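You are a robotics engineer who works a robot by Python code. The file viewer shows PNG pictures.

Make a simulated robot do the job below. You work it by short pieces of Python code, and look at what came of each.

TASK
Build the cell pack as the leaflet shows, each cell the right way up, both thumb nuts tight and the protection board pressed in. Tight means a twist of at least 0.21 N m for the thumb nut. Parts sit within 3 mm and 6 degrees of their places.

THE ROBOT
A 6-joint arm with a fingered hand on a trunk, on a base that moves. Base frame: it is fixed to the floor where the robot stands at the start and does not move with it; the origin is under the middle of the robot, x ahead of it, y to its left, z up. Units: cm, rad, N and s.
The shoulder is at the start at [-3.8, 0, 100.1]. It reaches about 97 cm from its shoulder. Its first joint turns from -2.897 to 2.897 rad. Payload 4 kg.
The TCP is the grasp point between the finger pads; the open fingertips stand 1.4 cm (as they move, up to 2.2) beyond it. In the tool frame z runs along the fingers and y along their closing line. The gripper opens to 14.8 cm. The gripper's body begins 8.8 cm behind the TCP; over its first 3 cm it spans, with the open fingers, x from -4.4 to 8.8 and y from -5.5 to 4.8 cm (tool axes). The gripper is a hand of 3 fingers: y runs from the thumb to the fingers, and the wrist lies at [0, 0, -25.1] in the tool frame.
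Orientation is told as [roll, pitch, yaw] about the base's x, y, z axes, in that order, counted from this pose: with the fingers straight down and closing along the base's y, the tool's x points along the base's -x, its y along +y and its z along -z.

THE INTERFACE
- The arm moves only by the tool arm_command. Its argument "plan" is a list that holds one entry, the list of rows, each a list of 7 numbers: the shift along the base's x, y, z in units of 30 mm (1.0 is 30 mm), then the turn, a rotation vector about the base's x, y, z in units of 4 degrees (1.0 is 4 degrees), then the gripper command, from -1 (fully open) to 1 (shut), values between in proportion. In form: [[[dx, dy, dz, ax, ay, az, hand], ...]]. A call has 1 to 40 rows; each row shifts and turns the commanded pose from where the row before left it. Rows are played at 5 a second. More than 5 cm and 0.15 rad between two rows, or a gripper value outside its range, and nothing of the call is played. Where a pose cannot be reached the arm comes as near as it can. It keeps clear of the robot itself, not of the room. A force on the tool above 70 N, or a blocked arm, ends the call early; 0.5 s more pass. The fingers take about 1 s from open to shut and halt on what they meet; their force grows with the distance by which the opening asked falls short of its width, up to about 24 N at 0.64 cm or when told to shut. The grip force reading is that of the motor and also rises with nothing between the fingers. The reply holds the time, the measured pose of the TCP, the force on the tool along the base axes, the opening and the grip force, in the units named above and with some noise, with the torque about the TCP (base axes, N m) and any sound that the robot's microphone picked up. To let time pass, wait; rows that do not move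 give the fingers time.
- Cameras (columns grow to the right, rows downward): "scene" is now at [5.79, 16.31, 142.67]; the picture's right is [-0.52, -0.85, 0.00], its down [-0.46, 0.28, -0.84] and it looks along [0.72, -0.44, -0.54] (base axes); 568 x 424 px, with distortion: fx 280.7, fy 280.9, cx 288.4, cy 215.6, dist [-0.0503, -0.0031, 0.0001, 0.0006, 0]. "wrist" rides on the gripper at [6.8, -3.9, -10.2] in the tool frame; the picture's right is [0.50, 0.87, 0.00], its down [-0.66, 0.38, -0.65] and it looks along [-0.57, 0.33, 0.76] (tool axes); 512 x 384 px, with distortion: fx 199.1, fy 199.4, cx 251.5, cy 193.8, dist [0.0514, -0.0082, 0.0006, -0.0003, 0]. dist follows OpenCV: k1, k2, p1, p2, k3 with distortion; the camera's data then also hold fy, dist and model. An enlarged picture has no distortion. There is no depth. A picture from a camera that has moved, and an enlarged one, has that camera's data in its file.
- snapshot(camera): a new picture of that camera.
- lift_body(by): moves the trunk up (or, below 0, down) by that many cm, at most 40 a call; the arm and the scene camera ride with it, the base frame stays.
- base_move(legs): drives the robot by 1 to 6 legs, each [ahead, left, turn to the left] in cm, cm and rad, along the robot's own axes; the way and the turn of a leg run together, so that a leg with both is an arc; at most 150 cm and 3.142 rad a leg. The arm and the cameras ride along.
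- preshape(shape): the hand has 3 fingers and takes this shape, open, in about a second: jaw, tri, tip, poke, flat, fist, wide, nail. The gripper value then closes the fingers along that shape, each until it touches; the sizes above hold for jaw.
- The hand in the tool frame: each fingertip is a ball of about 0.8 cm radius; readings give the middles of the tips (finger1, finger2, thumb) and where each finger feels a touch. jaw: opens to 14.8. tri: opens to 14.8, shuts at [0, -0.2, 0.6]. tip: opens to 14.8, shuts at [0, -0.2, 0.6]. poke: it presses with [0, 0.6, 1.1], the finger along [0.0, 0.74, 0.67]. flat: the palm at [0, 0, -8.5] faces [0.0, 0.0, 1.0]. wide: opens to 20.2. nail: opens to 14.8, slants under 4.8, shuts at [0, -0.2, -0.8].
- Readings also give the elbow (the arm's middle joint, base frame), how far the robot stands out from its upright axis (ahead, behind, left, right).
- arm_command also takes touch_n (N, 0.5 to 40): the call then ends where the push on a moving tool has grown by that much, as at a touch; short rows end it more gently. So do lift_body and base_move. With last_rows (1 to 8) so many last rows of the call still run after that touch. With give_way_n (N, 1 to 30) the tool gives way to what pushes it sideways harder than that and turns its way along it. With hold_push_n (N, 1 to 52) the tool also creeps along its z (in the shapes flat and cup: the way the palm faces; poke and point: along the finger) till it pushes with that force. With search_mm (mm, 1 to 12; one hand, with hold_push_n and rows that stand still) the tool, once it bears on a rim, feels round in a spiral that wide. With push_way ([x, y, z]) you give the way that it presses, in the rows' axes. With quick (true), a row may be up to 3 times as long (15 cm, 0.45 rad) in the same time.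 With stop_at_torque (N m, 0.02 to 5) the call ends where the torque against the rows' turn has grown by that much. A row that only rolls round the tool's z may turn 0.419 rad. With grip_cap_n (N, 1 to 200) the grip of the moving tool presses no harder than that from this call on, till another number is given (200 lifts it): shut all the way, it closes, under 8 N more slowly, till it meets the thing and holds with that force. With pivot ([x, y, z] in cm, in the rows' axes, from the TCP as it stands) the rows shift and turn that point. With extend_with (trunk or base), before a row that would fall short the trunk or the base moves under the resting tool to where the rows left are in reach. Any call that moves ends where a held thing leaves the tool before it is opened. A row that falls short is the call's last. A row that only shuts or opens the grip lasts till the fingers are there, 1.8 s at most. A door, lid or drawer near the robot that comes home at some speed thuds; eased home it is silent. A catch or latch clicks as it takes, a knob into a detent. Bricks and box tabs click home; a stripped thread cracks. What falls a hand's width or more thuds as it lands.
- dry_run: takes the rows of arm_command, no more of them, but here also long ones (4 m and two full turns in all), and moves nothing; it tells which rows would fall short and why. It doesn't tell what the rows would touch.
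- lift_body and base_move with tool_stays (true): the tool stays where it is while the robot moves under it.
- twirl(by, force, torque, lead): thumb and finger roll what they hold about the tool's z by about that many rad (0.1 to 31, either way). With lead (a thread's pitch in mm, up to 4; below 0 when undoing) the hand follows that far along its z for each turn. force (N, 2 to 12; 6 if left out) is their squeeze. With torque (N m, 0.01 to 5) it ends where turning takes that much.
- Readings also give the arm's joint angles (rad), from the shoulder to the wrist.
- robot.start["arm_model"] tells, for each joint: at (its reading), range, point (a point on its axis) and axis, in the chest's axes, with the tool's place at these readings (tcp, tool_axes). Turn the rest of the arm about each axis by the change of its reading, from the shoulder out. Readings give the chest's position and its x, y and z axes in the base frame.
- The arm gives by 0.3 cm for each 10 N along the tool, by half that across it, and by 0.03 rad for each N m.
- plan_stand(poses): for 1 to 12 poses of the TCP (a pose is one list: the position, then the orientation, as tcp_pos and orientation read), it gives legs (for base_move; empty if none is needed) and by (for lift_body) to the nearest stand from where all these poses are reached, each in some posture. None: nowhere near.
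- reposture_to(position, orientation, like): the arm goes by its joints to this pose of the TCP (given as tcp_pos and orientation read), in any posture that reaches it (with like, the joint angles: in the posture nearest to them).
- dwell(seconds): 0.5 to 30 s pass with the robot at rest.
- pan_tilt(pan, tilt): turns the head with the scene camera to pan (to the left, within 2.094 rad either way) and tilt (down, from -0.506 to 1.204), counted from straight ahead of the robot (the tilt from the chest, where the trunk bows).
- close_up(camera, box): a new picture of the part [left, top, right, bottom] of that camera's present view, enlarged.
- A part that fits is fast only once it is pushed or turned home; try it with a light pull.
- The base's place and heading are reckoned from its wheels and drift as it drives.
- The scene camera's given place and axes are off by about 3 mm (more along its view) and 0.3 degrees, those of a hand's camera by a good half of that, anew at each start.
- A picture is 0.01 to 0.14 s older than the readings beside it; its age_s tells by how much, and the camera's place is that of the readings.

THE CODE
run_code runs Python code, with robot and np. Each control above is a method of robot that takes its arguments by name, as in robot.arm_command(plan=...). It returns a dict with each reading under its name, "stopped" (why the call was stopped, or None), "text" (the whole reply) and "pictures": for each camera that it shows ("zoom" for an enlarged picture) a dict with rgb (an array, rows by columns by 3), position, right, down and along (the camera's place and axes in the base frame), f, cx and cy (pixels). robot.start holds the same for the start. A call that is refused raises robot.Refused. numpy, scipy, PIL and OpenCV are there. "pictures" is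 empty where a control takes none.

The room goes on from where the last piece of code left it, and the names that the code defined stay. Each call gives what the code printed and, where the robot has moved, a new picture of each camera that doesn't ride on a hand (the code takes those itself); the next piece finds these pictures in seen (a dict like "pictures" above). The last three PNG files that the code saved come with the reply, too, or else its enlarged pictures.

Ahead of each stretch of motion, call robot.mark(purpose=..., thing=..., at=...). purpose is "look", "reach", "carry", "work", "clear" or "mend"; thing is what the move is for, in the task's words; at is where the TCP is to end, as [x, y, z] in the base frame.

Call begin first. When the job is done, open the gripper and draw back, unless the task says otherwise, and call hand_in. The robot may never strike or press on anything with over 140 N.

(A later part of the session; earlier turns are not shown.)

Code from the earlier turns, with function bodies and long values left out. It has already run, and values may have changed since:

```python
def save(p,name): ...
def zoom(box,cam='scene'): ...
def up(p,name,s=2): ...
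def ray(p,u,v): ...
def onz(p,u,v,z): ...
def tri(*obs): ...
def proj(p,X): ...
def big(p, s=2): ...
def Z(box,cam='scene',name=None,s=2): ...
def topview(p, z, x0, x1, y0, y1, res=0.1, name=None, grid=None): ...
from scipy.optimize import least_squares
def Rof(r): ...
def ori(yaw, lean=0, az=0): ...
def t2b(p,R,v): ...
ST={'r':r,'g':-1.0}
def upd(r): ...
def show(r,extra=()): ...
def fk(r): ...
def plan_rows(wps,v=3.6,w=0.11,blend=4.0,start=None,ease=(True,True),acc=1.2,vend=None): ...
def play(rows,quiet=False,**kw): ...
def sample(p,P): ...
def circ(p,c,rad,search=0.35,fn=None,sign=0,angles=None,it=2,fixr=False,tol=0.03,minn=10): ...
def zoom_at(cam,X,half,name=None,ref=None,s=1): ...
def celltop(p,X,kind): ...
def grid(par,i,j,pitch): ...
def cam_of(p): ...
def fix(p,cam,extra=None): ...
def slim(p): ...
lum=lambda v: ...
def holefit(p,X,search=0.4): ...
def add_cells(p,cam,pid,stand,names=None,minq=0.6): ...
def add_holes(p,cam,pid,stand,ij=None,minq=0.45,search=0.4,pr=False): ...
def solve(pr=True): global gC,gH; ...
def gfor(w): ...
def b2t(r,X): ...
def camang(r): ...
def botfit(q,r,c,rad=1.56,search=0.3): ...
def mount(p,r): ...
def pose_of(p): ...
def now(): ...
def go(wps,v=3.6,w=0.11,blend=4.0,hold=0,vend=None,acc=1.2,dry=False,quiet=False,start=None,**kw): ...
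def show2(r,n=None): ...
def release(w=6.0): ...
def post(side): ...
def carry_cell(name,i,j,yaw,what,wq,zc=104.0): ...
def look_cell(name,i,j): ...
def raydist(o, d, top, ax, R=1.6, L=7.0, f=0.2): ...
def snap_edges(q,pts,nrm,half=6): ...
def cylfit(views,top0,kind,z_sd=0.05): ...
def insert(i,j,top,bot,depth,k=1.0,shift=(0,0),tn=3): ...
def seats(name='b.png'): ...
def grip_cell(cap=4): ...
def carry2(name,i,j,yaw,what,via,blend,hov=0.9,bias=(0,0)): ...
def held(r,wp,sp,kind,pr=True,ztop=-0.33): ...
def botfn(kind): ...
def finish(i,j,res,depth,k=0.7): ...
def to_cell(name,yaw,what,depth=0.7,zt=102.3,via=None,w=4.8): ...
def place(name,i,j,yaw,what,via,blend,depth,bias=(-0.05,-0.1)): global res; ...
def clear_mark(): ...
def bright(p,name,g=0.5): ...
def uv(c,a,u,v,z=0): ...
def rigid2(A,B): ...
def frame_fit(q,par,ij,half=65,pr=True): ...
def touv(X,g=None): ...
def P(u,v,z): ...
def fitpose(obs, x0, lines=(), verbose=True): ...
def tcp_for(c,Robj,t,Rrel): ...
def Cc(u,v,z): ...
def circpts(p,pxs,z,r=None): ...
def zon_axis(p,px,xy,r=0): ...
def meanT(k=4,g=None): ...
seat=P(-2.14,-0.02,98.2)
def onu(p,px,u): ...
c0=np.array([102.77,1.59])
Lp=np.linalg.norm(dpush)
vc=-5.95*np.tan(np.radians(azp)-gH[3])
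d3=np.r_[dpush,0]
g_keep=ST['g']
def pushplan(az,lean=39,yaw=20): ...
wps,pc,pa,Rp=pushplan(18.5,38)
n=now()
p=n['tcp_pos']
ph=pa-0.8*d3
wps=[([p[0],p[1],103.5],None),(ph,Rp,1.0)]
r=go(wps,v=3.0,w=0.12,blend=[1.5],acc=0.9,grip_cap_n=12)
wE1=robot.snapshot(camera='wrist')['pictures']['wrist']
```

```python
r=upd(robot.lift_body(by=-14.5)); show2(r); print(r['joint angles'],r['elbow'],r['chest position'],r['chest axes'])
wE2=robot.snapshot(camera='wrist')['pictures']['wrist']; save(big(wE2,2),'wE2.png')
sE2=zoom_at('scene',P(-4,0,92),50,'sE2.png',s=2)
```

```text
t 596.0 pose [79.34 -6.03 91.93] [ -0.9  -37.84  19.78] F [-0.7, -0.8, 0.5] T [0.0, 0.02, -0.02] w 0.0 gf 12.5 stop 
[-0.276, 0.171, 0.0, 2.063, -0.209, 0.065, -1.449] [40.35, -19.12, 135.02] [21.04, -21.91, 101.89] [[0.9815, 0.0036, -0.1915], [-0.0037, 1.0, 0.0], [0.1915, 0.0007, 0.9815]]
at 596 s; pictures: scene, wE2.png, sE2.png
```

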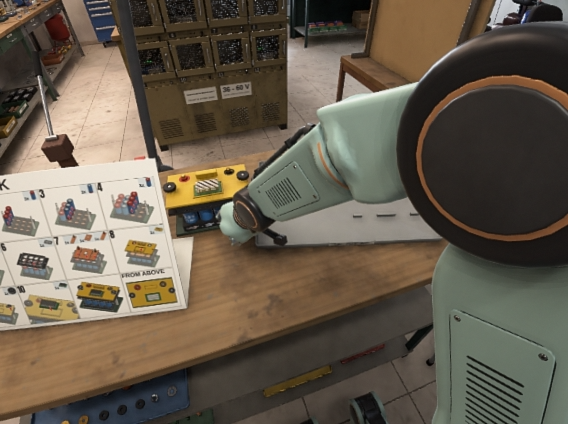

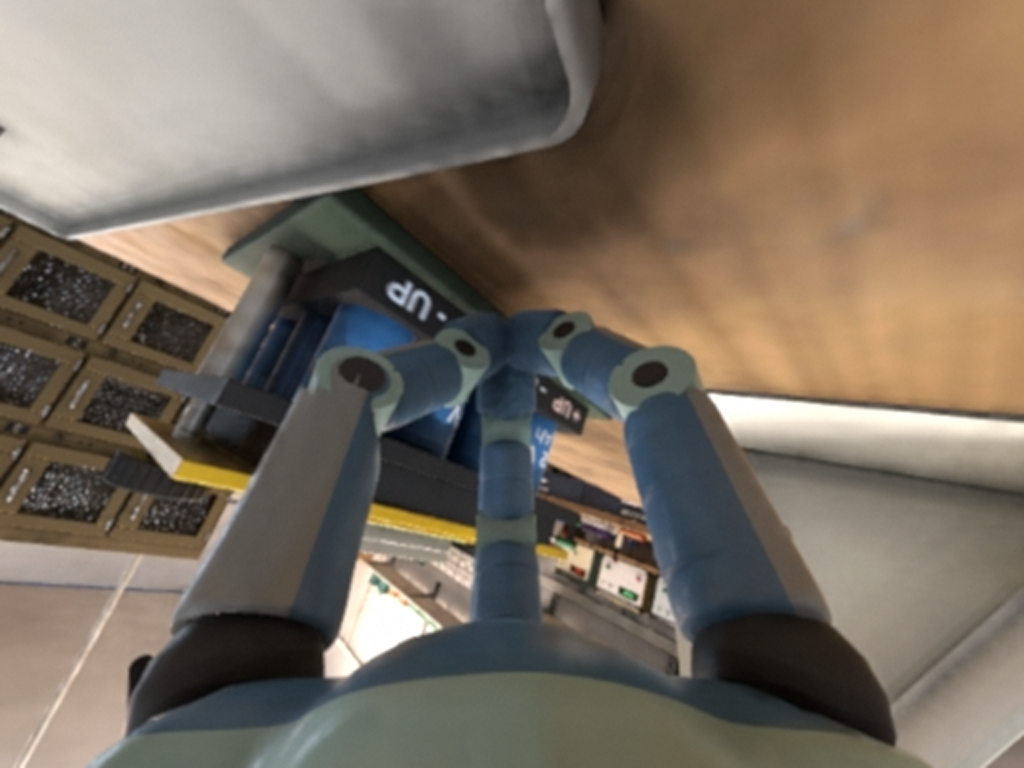

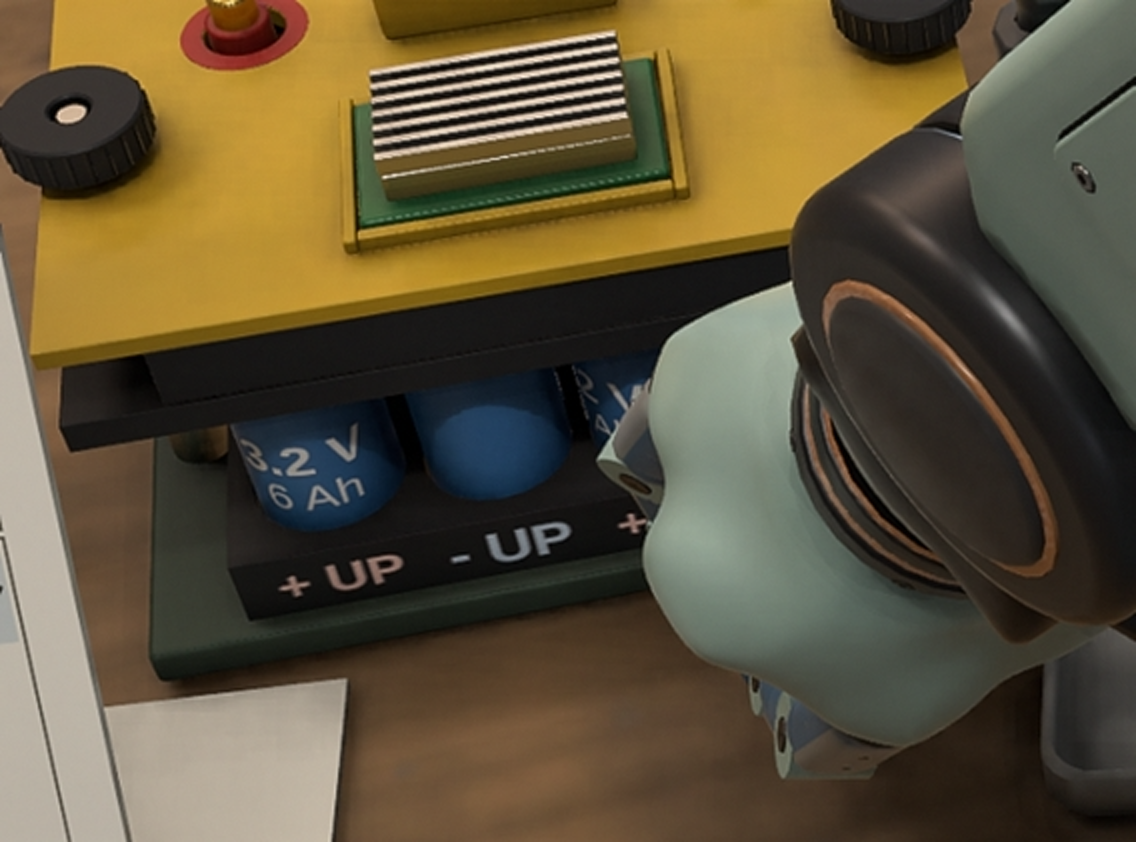

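```python
n=now()
rows=plan_rows([(pc-1.2*d3,Rp),(pc+Lp*d3,Rp)],v=0.8,blend=0.5,start=n,acc=0.5); print(robot.dry_run(plan=[rows])['text'])
r=go([(pc-1.2*d3,Rp),(pc+0.6*d3,Rp)],v=0.5,acc=0.4,blend=0.5,vend=0.25,touch_n=5,start=n); print(r['joint angles'],pc)
wE3=Z([128,96,384,288],'wrist','wE3.png',2)
```

```text
every row is in reach
fingertips at the last pose, as now bent (base frame): [[94.8, -0.3, 89.7], [95.7, 0.0, 90.4], [95.6, -1.1, 90.1]]
t 598.3 pose [82.21 -5.17 90.51] [ -1.2  -37.93  20.45] F [-2.3, -1.2, -0.5] T [0.0, 0.02, 0.02] w 0.0 gf 11.2 stop stopped in row 9: the force on the tool changed by as much as was asked; the commanded pos
[-0.276, 0.253, 0.0, 1.976, -0.182, 0.066, -1.485] [82.08 -5.23 90.62]
at 598 s; pictures: scene, wE3.png
```

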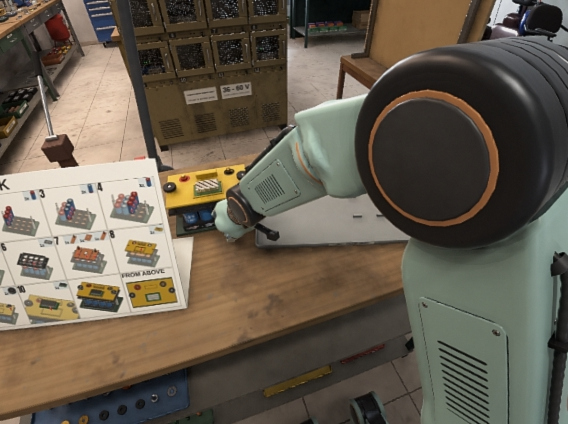

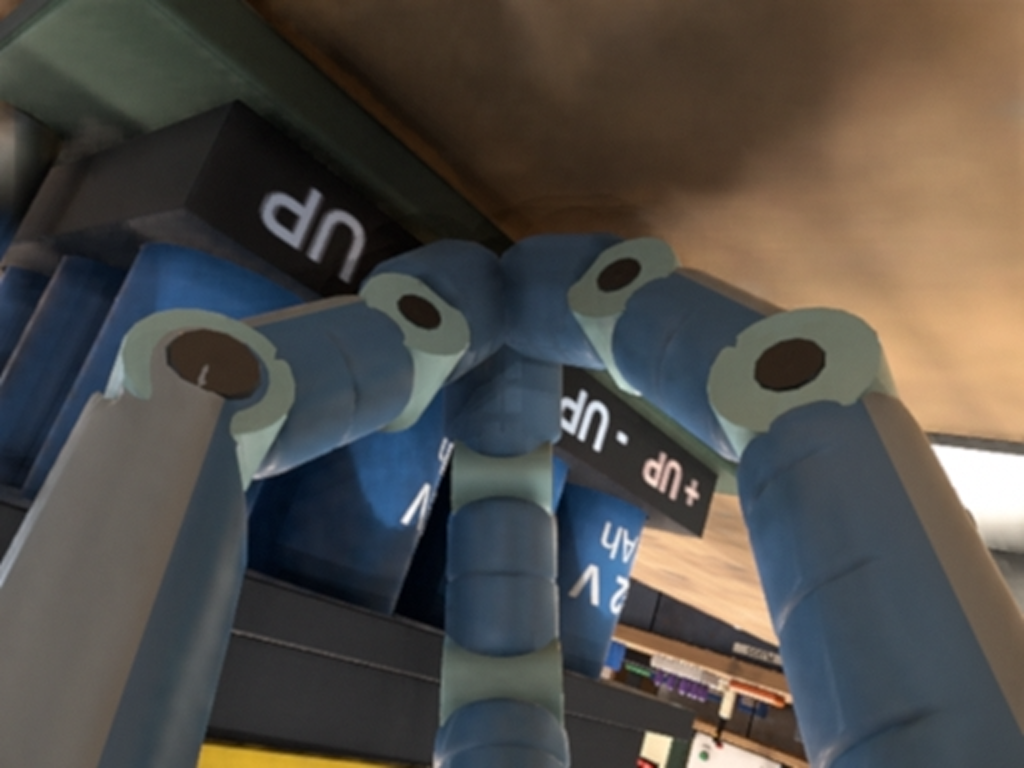

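```python
n=now(); p=n['tcp_pos']
robot.mark(purpose='work',thing='cell pack (slide it back to where it stood)',at=list(pc+(Lp+0.3)*d3))
r=go([(p+7.0*d3,None)],v=0.5,acc=0.25,touch_n=40,start=n); print(r['joint angles'],r['fingertips'])
sE4=zoom_at('scene',P(5,2,96),55,'sE4.png',s=2)
wE4=Z([128,96,384,288],'wrist','wE4.png',2)
```

```text
t 602.0 pose [87.64 -2.89 90.77] [ -1.2  -37.45  20.67] F [-27.5, -2.1, 4.8] T [0.02, 0.15, 0.08] w 0.0 gf 12.1 stop 
    touch : [None, None, [-0.2, 0.21, 0.76]]
[-0.29, 0.382, 0.0, 1.742, -0.105, 0.183, -1.555] [[0.77, 0.71, 0.64], [-0.22, 1.19, 0.55], [0.01, 0.1, 0.2]]
at 602 s; pictures: scene, sE4.png, wE4.png
```

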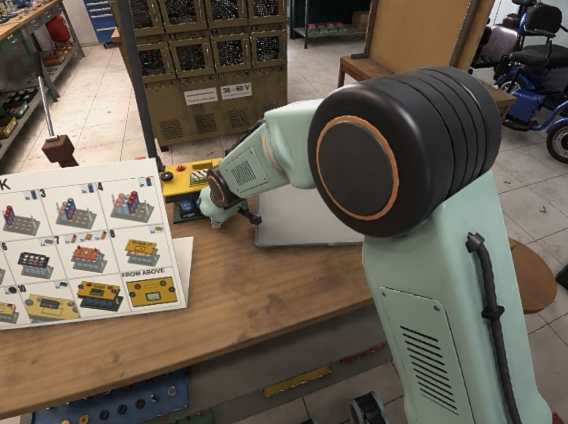

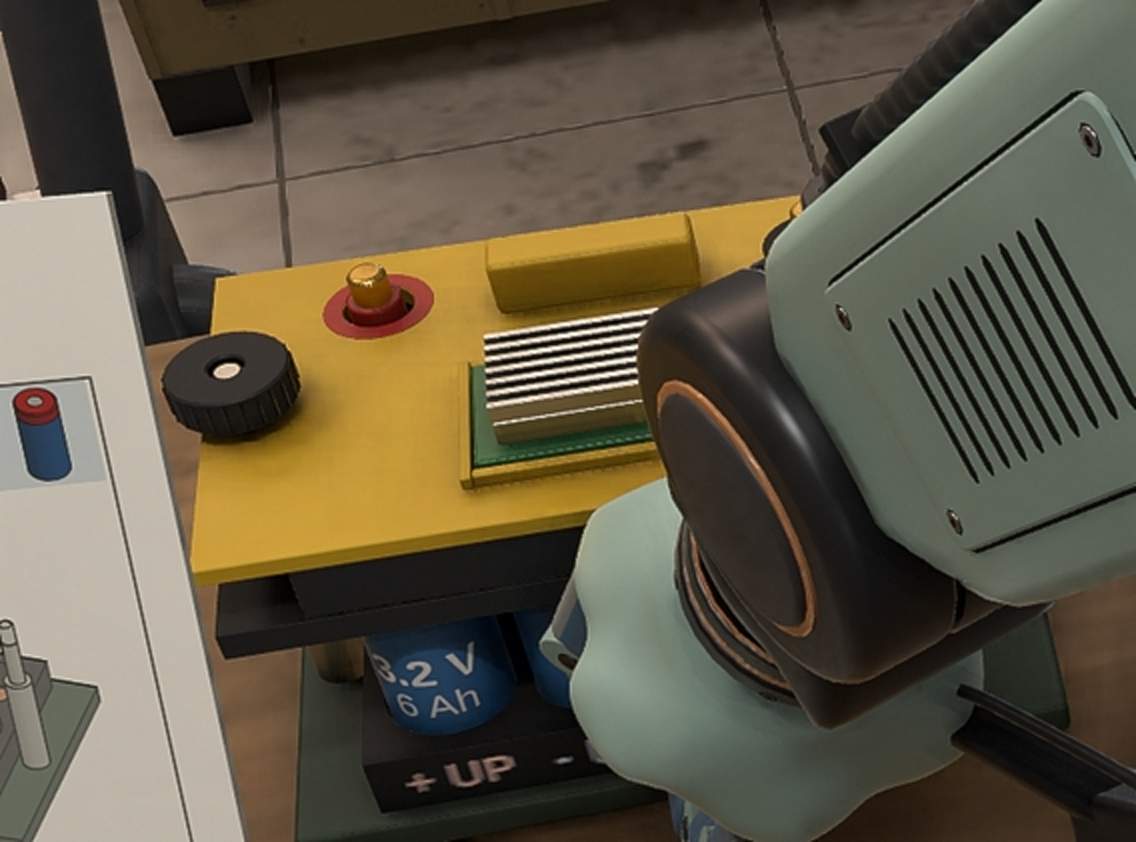

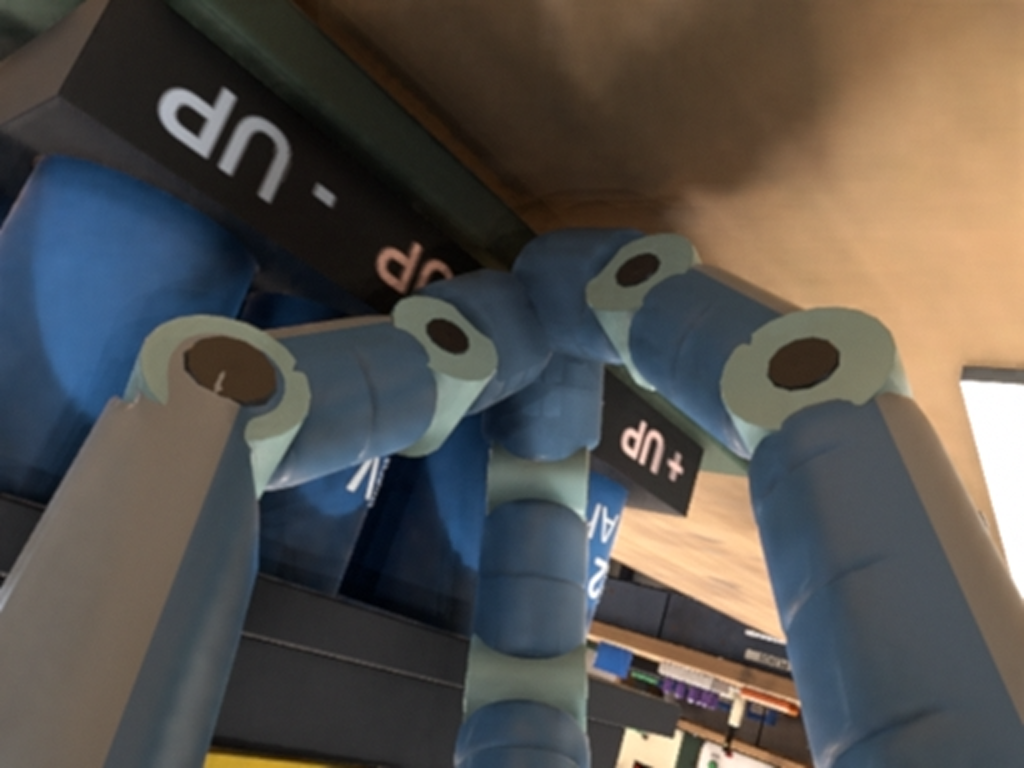

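```python
def packpose(p,obs):
    A=np.array([o[0] for o in obs],float); Bw=np.array([onz(p,*o[1],o[2])[:2] for o in obs])
    s=least_squares(lambda x:(np.c_[x[0]+A[:,0]*np.cos(x[2])-A[:,1]*np.sin(x[2]),x[1]+A[:,0]*np.sin(x[2])+A[:,1]*np.cos(x[2])]-Bw).ravel(),[95,0,0])
    print('pack',s.x[:2],np.degrees(s.x[2]),'rms',np.sqrt((s.fun**2).mean()),'to original',c0-s.x[:2]); return s.x
pe=fix(sE4,'scene')
xp=packpose(pe,[((0,8.8),(227,370),99.2),((-6.03,9.76),(191,574),97.87),((6.08,9.76),(216,279),97.87),((-4.5,3.55),(461,479),98.15),((3.65,-2.53),(688,215),99.42),((-6.43,-9.92),(1070,722),88.3)])
n=now(); print('TCP in pack',touv(n['tcp_pos'],np.r_[xp[:2],0,xp[2]]))
```

```text
pack [94.5  -2.63] -5.306024159895825 rms 0.08695433880633466 to original [8.27 4.22]
TCP in pack [-6.81 -0.9  90.77]
at 602 s; pictures: none, as the robot has not moved
```

```python
n=now(); p=n['tcp_pos']; e1=np.array([np.cos(xp[2]),np.sin(xp[2]),0]); e2=np.array([-e1[1],e1[0],0])
dd=np.array([np.cos(np.radians(11)),np.sin(np.radians(11)),0])
w1=p-2.0*e1-0.4*e2; w2=p-2.0*e1-2.5*e2; w3=w2+7.0*dd
rows=go([(w1,None),(w2,None),(w3,None)],v=0.6,acc=0.3,blend=0.7,start=n,dry=True)
r=play(rows,quiet=True); show2(r); print(r['fingertips'])
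sE5=zoom_at('scene',P(9,3,96),55,'sE5.png',s=2)
wE5=Z([128,96,384,288],'wrist','wE5.png',2)
```

```text
21 every row is in reach
fingertips at the last pose, as now bent (base frame): [[92.9, -3.3, 89.5], [93.5, -2.7, 90.2], [93.4, -3.8, 90.4]]
t 606.6 pose [92.22 -4.03 90.84] [ -0.98 -37.33  20.61] F [-29.6, -2.7, 4.1] T [0.02, 0.13, 0.2] w 0.0 gf 11.6 stop 
    touch : [None, None, [-0.09, 0.49, 0.75]]
[[0.89, 0.62, 0.72], [0.04, 1.3, 0.58], [0.03, 0.36, 0.16]]
at 607 s; pictures: scene, sE5.png, wE5.png
```

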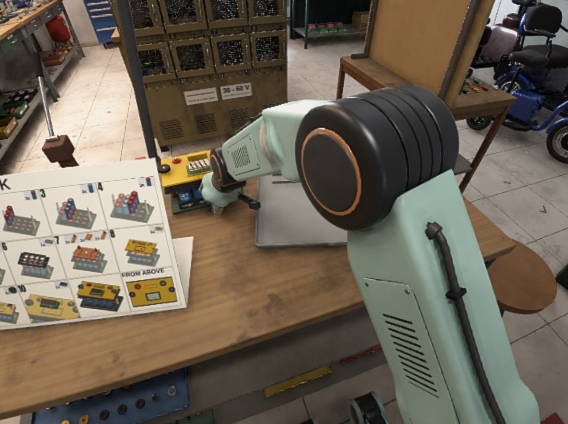

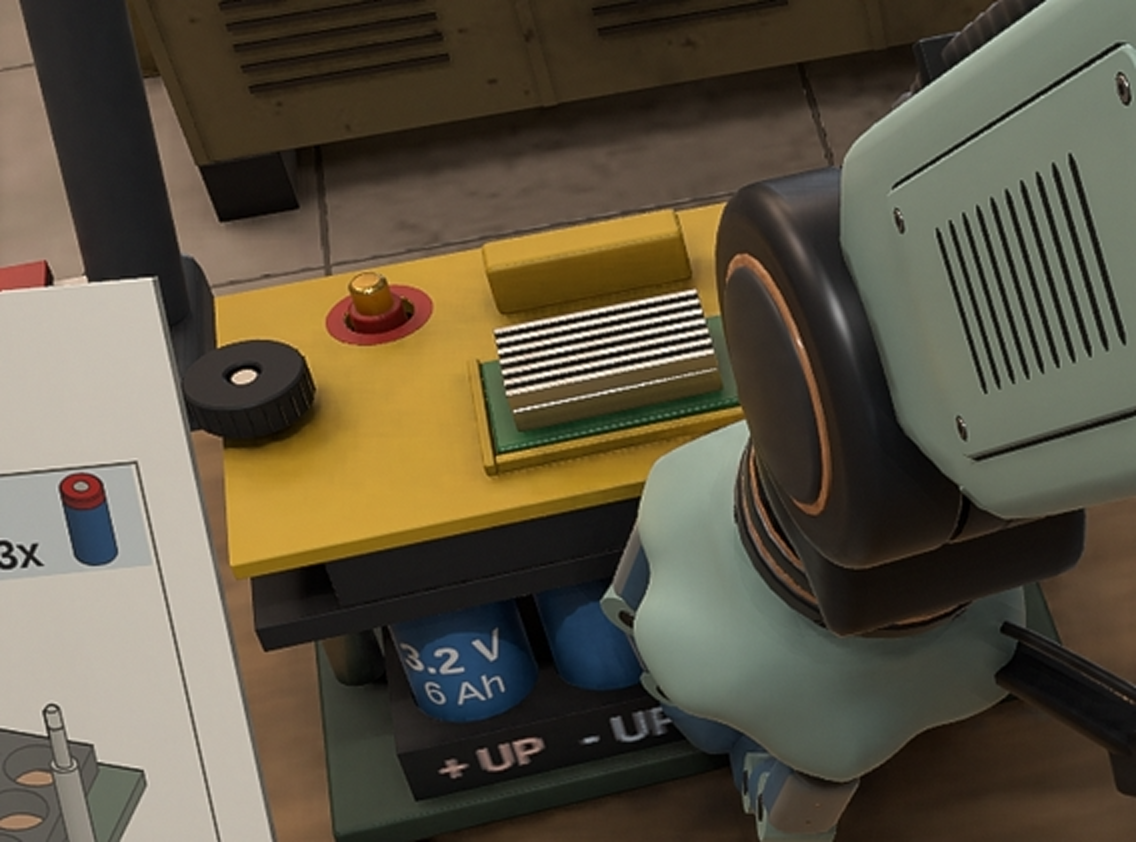

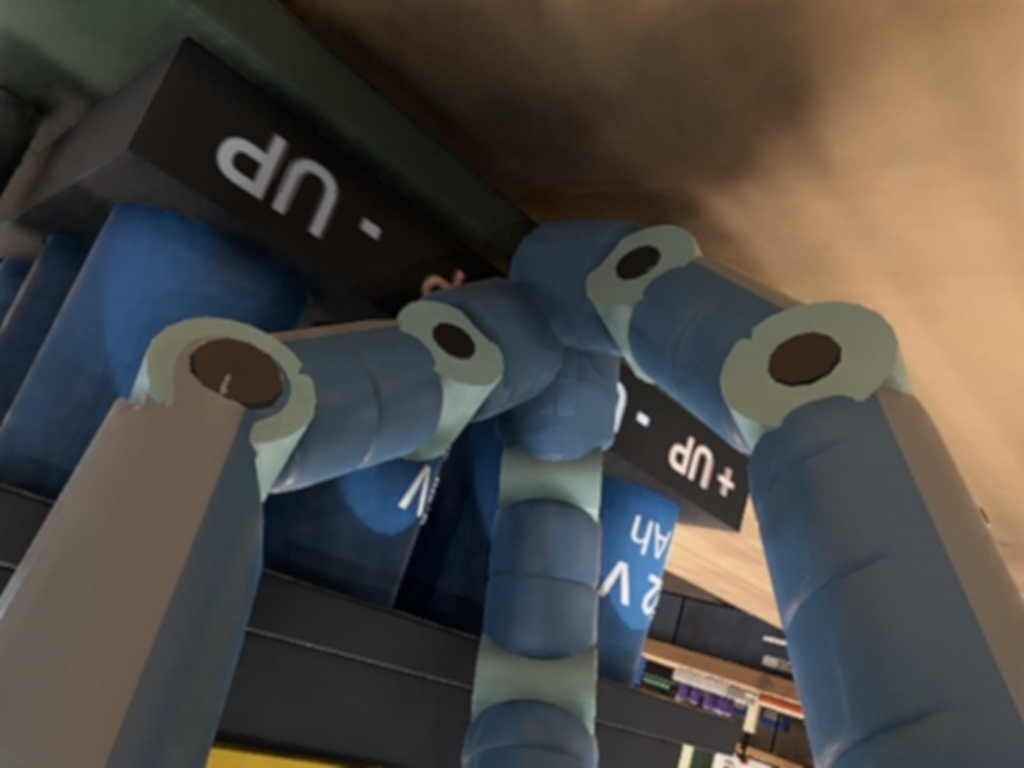

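```python
print(packpose(fix(sE5,'scene'),[((0,8.8),(243,376),99.2),((-6.03,9.76),(232,567),97.87),((6.08,9.76),(214,298),97.87),((-4.5,3.55),(484,464),98.15),((3.65,-2.53),(675,210),99.42)]))
print(now())
s=robot.snapshot(camera='scene')
from PIL import Image
Image.fromarray(s['pictures']['scene']['rgb']).resize((1136,848)).save('sc.png')
```

```text
pack [98.95 -2.15] -0.3762027561364356 rms 0.06750286287840246 to original [3.82 3.74]
[98.95 -2.15 -0.01]
{'tcp_pos': array([92.22, -4.03, 90.84]), 'orientation': array([-0.02, -0.65,  0.36])}
at 607 s; pictures: sc.png
```

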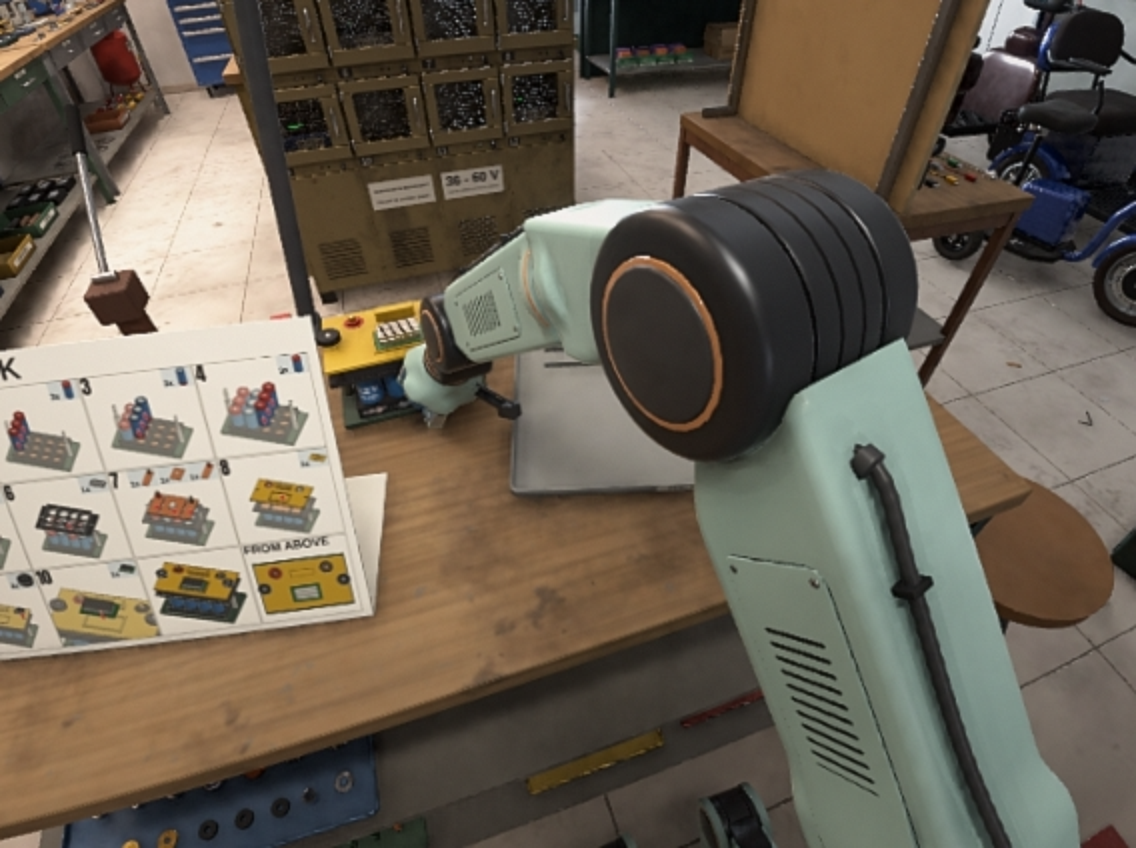

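```python
p0=robot.start['pictures']['scene']
Image.fromarray(p0['rgb']).resize((1704,1272),Image.LANCZOS).save('start.png')
pn=s['pictures']['scene']
Image.fromarray(pn['rgb']).resize((1704,1272),Image.LANCZOS).save('nowp.png')
print({k:v for k,v in p0.items() if k!='rgb'})
print({k:v for k,v in pn.items() if k!='rgb'})
```

```text
{'position': array([  5.79,  16.31, 142.67]), 'right': array([-0.52, -0.85,  0.  ]), 'down': array([-0.46,  0.28, -0.84]), 'along': array([ 0.72, -0.44, -0.54]), 'f': 280.7, 'cx': 288.4, 'cy': 215.6, 'fy': 280.9, 'dist': array([-0.05, -0.  ,  0.  ,  0.  ,  0.  ]), 'model': 'radial', 'age_s': 0.054}
{'position': array([ 32.84,  -3.71, 142.01]), 'right': array([-0.34, -0.94, -0.  ]), 'down': array([-0.67,  0.24, -0.7 ]), 'along': array([ 0.66, -0.24, -0.72]), 'f': 280.7, 'cx': 288.4, 'cy': 215.6, 'fy': 280.9, 'dist': array([-0.05, -0.  ,  0.  ,  0.  ,  0.  ]), 'model': 'radial', 'age_s': 0.048}
at 607 s; pictures: start.png, nowp.png
```

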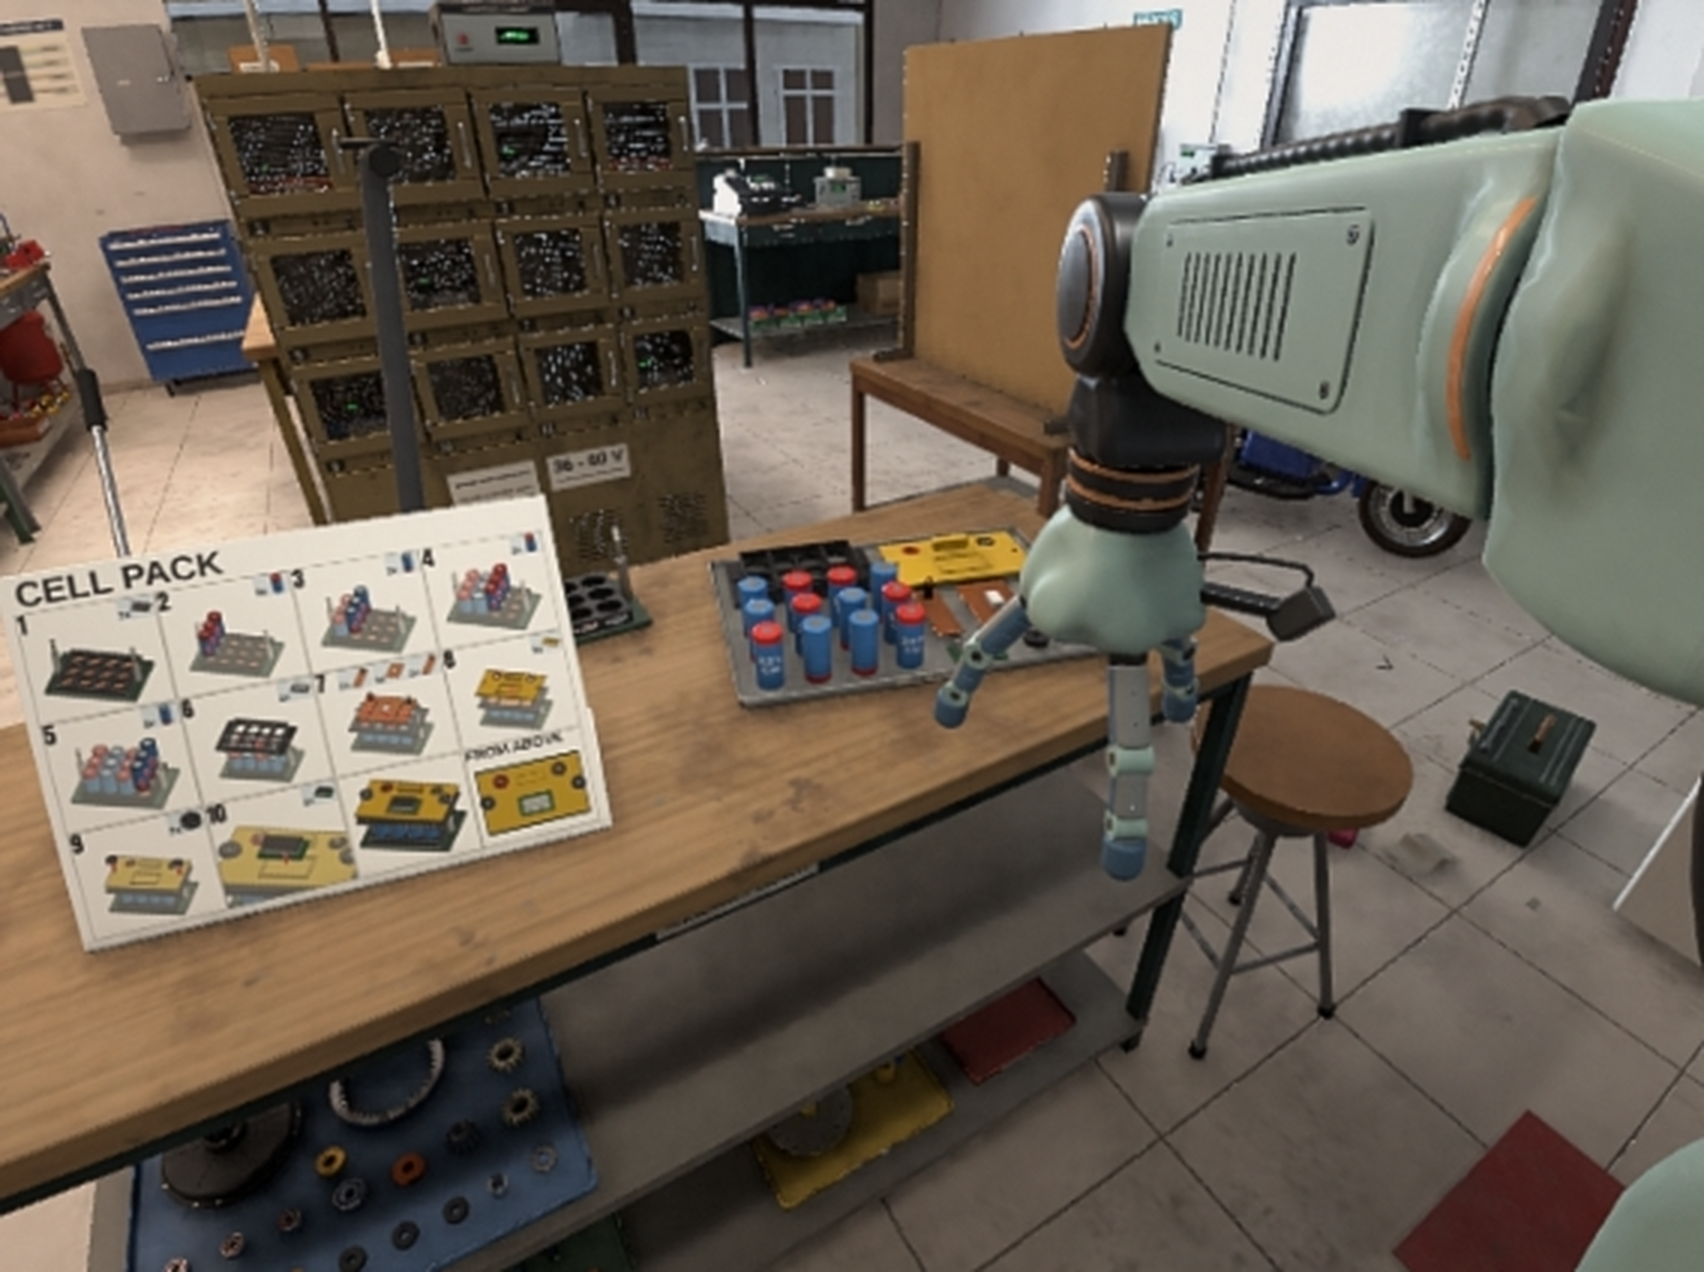

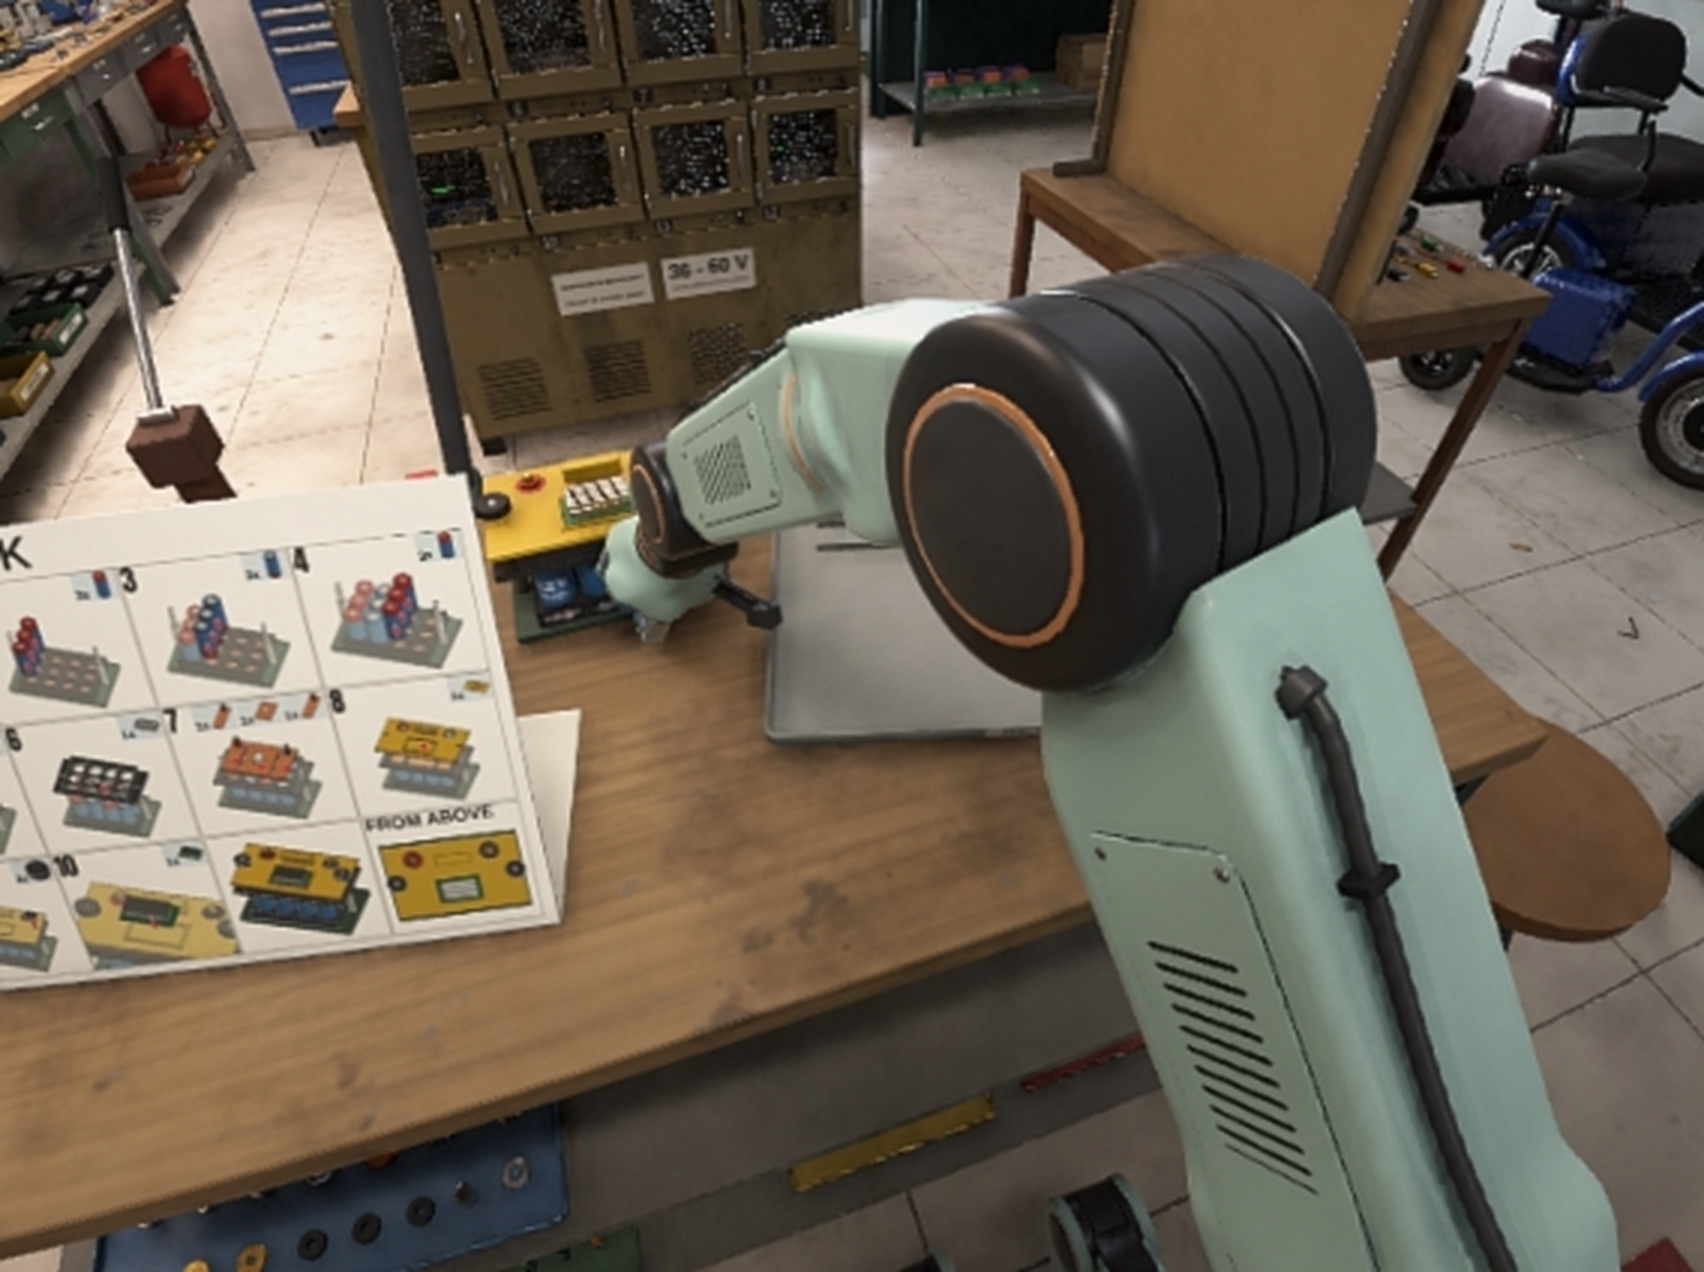

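```python
a=fix(p0,'scene'); b=fix(pn,'scene')
zb=88.5
for nm,u0,u1,z in [('leaf',(610,826),(559,922),zb),('tray',(742,706),(768,740),zb+0.5),('stain',(793,797),(795,910),zb),('stain2',(463,940),(347,1075),zb),('benchcorner',(1272,645),(1546,733),zb)]:
    f=lambda u:((u[0]+0.5)/3-0.5,(u[1]+0.5)/3-0.5)
    A=onz(a,*f(u0),z);B=onz(b,*f(u1),z); print(nm,A,B,B-A)
print('holder FR at start',onz(a,*f((652,622)),zb+0.8))
print('post foot',onz(b,*f((462,478)),zb), 'ray start', [onz(a,*f((410,505)),z) for z in (95,100,105)], 'ray now',[onz(b,*f((450,440)),z) for z in (90,95,100,105)])
th=np.radians(13); d=np.array([np.cos(th),np.sin(th),0])
rows=[list(d*x/3)+[0,0,0,1] for x in (0.3,0.5,0.6,0.6,0.6,0.6,0.5,0.3)]
print(robot.dry_run(plan=[rows])['text'])
```

```text
leaf [64.59  7.25 88.5 ] [64.27  7.24 88.5 ] [-0.32 -0.01  0.  ]
tray [ 74.26 -10.3   89.  ] [ 74.09 -10.25  89.  ] [-0.17  0.05  0.  ]
stain [59.34 -8.61 88.5 ] [59.74 -8.14 88.5 ] [0.4  0.47 0.  ]
stain2 [58.31 21.12 88.5 ] [58.34 20.82 88.5 ] [ 0.03 -0.3   0.  ]
benchcorner [ 52.35 -70.09  88.5 ] [ 52.82 -70.77  88.5 ] [ 0.46 -0.68  0.  ]
holder FR at start [95.7  -7.95 89.3 ]
post foot [121.79  12.29  88.5 ] ray start [array([137.33,  13.69,  95.  ]), array([123.51,  13.97, 100.  ]), array([109.69,  14.25, 105.  ])] ray now [array([127.9 ,  13.06,  90.  ]), array([118.75,  11.45,  95.  ]), array([109.59,   9.84, 100.  ]), array([100.44,   8.23, 105.  ])]
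every row is in reach
fingertips at the last pose, as now bent (base frame): [[96.8, -2.6, 89.5], [97.2, -1.7, 90.1], [97.2, -2.7, 90.5]]
at 607 s; pictures: scene
```

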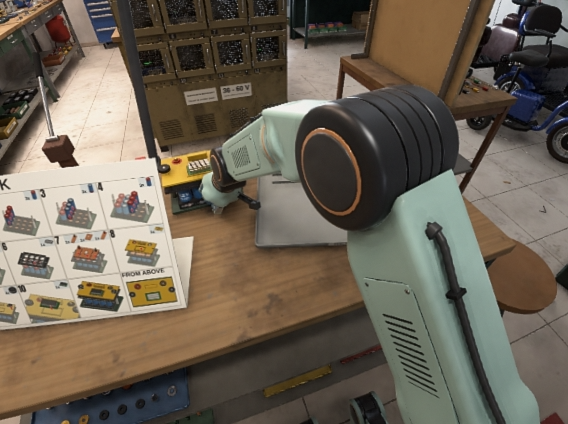

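```python
th=np.radians(13); d=np.array([np.cos(th),np.sin(th),0])
steps=(0.3,0.5,0.55,0.55,0.55,0.5,0.45,0.3)
n=now()
robot.mark(purpose='work',thing='cell pack',at=[float(x) for x in n['tcp_pos']+d*sum(steps)])
rows=[[float(y) for y in d*x/3]+[0,0,0,1] for x in steps]
r=play(rows,quiet=True); show2(r)
sE6=zoom_at('scene',np.array([101,2,95.]),45,'sE6.png',s=2)
```

```text
t 608.7 pose [95.81 -3.28 90.85] [ -1.21 -37.27  20.83] F [-30.7, -3.4, 4.2] T [-0.03, 0.09, 0.21] w 0.0 gf 5.1 stop 
    touch : [None, None, [-0.22, 0.41, 0.65]]
at 609 s; pictures: scene, sE6.png
```

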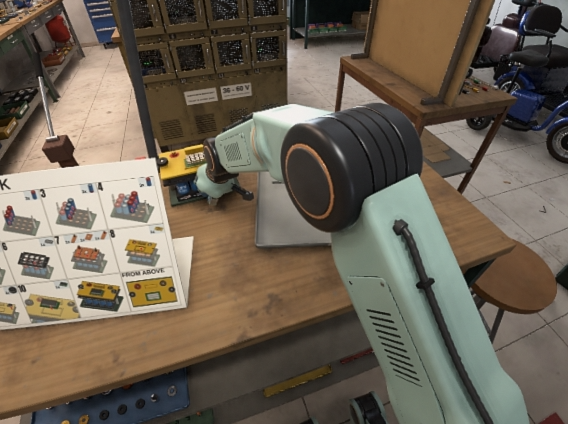

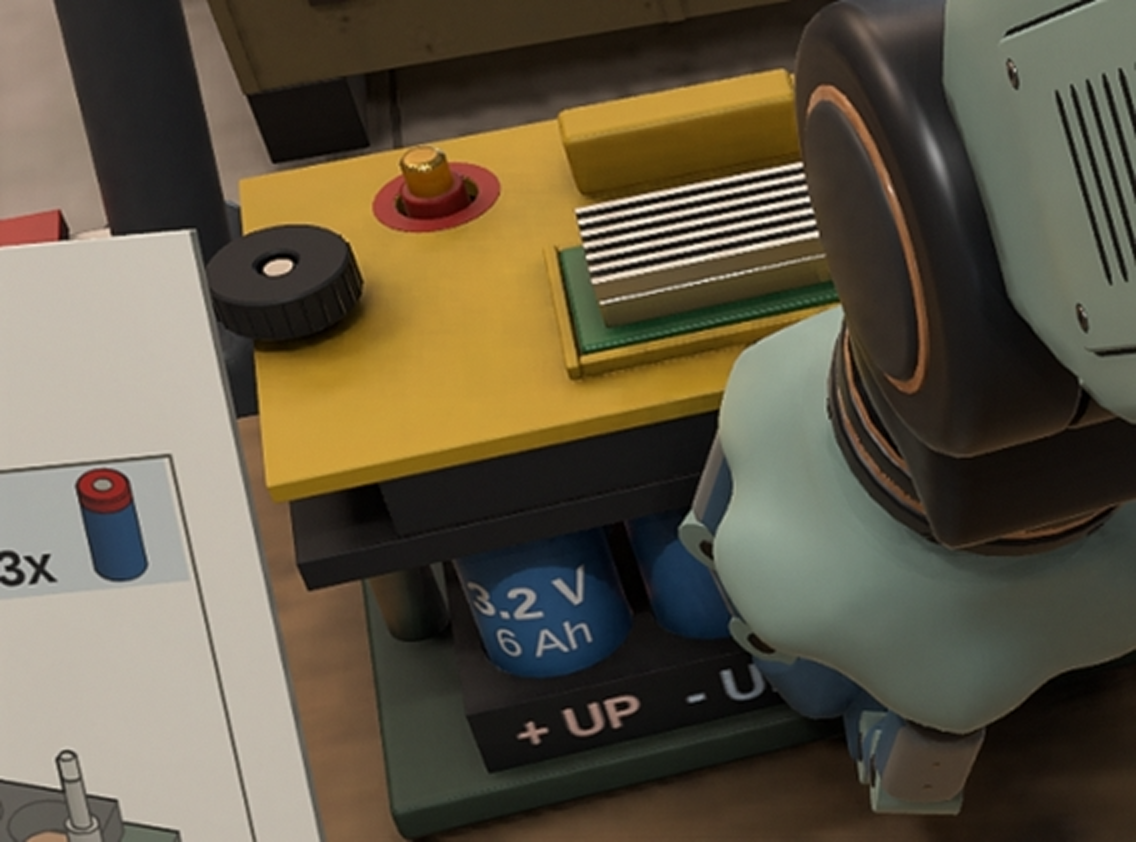

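```python
gP=packpose(fix(sE6,'scene'),[((0,8.8),(278,266),99.2),((-6.03,9.76),(268,489),97.87),((6.08,9.76),(240,181),97.87),((-4.5,3.55),(568,369),98.15),((3.65,-2.53),(788,69),99.42)])
print(np.linalg.norm(c0-gP[:2]))
print(r['text'])
```

```text
pack [102.45  -1.85] 0.7491338700911395 rms 0.044818267651372375 to original [0.32 3.44]
3.4501530114537355
clock: 608.7
tcp_pos: [95.79, -3.26, 90.78]
orientation: [-0.018, -0.654, 0.365]
ft_force: [-30.7, -3.4, 4.2]
ft_torque: [-0.03, 0.09, 0.21]
width: 0.0
grip_force: 5.1
shape: tip
fingertips: [[1.16, 0.55, 0.85], [0.13, 1.3, 0.54], [-0.05, 0.44, 0.01]]
touch: [-, -, [-0.22, 0.41, 0.65]]
joint angles: [-0.241, 0.565, 0.0, 1.393, 0.056, 0.351, -1.747]
elbow: [52.08, -16.23, 126.39]
joints allow a turn about the tool's z of: [4.712, -1.222]
trunk travel left (down, up): [-16.4, 15.3]
robot x, y, heading: [27.8, -22.09, 0.006]
stands out: [69.4, 31.6, 35.5, 26.0]
chest position: [20.66, -22.06, 101.95]
chest axes: [[0.9821, 0.0037, -0.1883], [-0.0037, 1.0, 0.0003], [0.1883, 0.0004, 0.9821]]
head pan, tilt: [-0.351, 0.801]
at 609 s; pictures: none, as the robot has not moved
```

```python
print('right stud at start',onz(a,*f((617,529)),99.2),' now expected',gP[:2]+np.array([np.sin(gP[2]),-np.cos(gP[2])])*8.8)
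wpsF=[((92.0,-4.2,91.6),Rp,1),((87.0,-7.5,99.5),ori(20,30,18.5),0.8),((81,-15,109),ori(20,14,18.5),-1)]
rows=go(wpsF,v=2.8,w=0.08,blend=[1.5,4],acc=0.7,dry=True)
print(np.round(rows,2))
```

```text
right stud at start [102.93  -7.39  99.2 ]  now expected [102.56 -10.64]
14 every row is in reach
fingertips at the last pose, as now bent (base frame): [[81.2, -14.6, 107.7], [81.8, -13.6, 108.2], [82.0, -14.4, 108.7]]
[[-0.13 -0.03  0.03  0.01 -0.02 -0.01  1.  ]
 [-0.35 -0.08  0.07  0.02 -0.04 -0.03  1.  ]
 [-0.55 -0.14  0.13  0.02 -0.05 -0.04  1.  ]
 [-0.53 -0.24  0.48 -0.09  0.27 -0.02  0.97]
 [-0.46 -0.3   0.72 -0.17  0.52 -0.    0.91]
 [-0.45 -0.31  0.72 -0.18  0.53  0.    0.85]
 [-0.44 -0.37  0.69 -0.2   0.6  -0.    0.69]
 [-0.42 -0.43  0.66 -0.23  0.68 -0.    0.43]
 [-0.4  -0.49  0.64 -0.25  0.75  0.    0.08]
 [-0.4  -0.5   0.64 -0.25  0.76 -0.   -0.28]
 [-0.35 -0.44  0.56 -0.22  0.67  0.   -0.59]
 [-0.25 -0.31  0.4  -0.16  0.48 -0.   -0.82]
 [-0.15 -0.19  0.24 -0.1   0.29 -0.   -0.95]
 [-0.05 -0.06  0.08 -0.03  0.1   0.   -1.  ]]
at 609 s; pictures: scene
```

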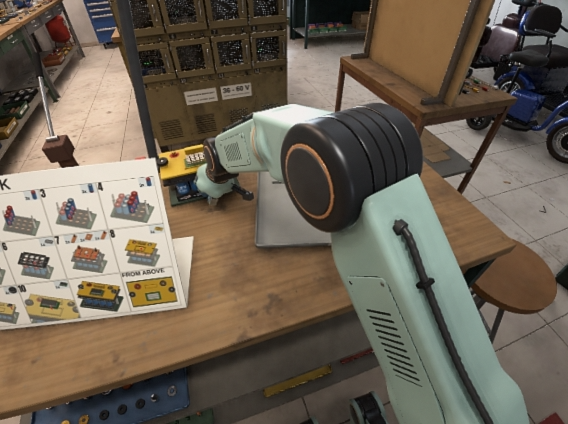

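```python
wpsF=[((92.0,-4.2,91.6),Rp,1),((87.0,-7.5,99.0),ori(20,30,18.5),0.8),((80,-14,106),ori(20,16,18.5),-1)]
robot.mark(purpose='clear',thing='cell pack',at=[80,-14,106])
r=go(wpsF,v=2.8,w=0.08,blend=[1.5,4],acc=0.7,hold=1)
print(r['joint angles'],r['width'])
sF=zoom_at('scene',np.array([101.5,-2,95.]),48,'sF.png',s=2)
wF=zoom_at('wrist',np.array([101.5,-2,95.]),85,'wF.png',s=2)
```

```text
t 611.9 pose [ 81.25 -14.   105.81] [ -0.74 -16.74  19.67] F [0.4, 0.1, 0.7] T [0.04, -0.01, -0.01] w 14.7 gf 0.0 stop 
[-0.127, 0.155, 0.0, 1.494, 0.031, 1.014, -1.799] 14.7
at 612 s; pictures: scene, sF.png, wF.png
```

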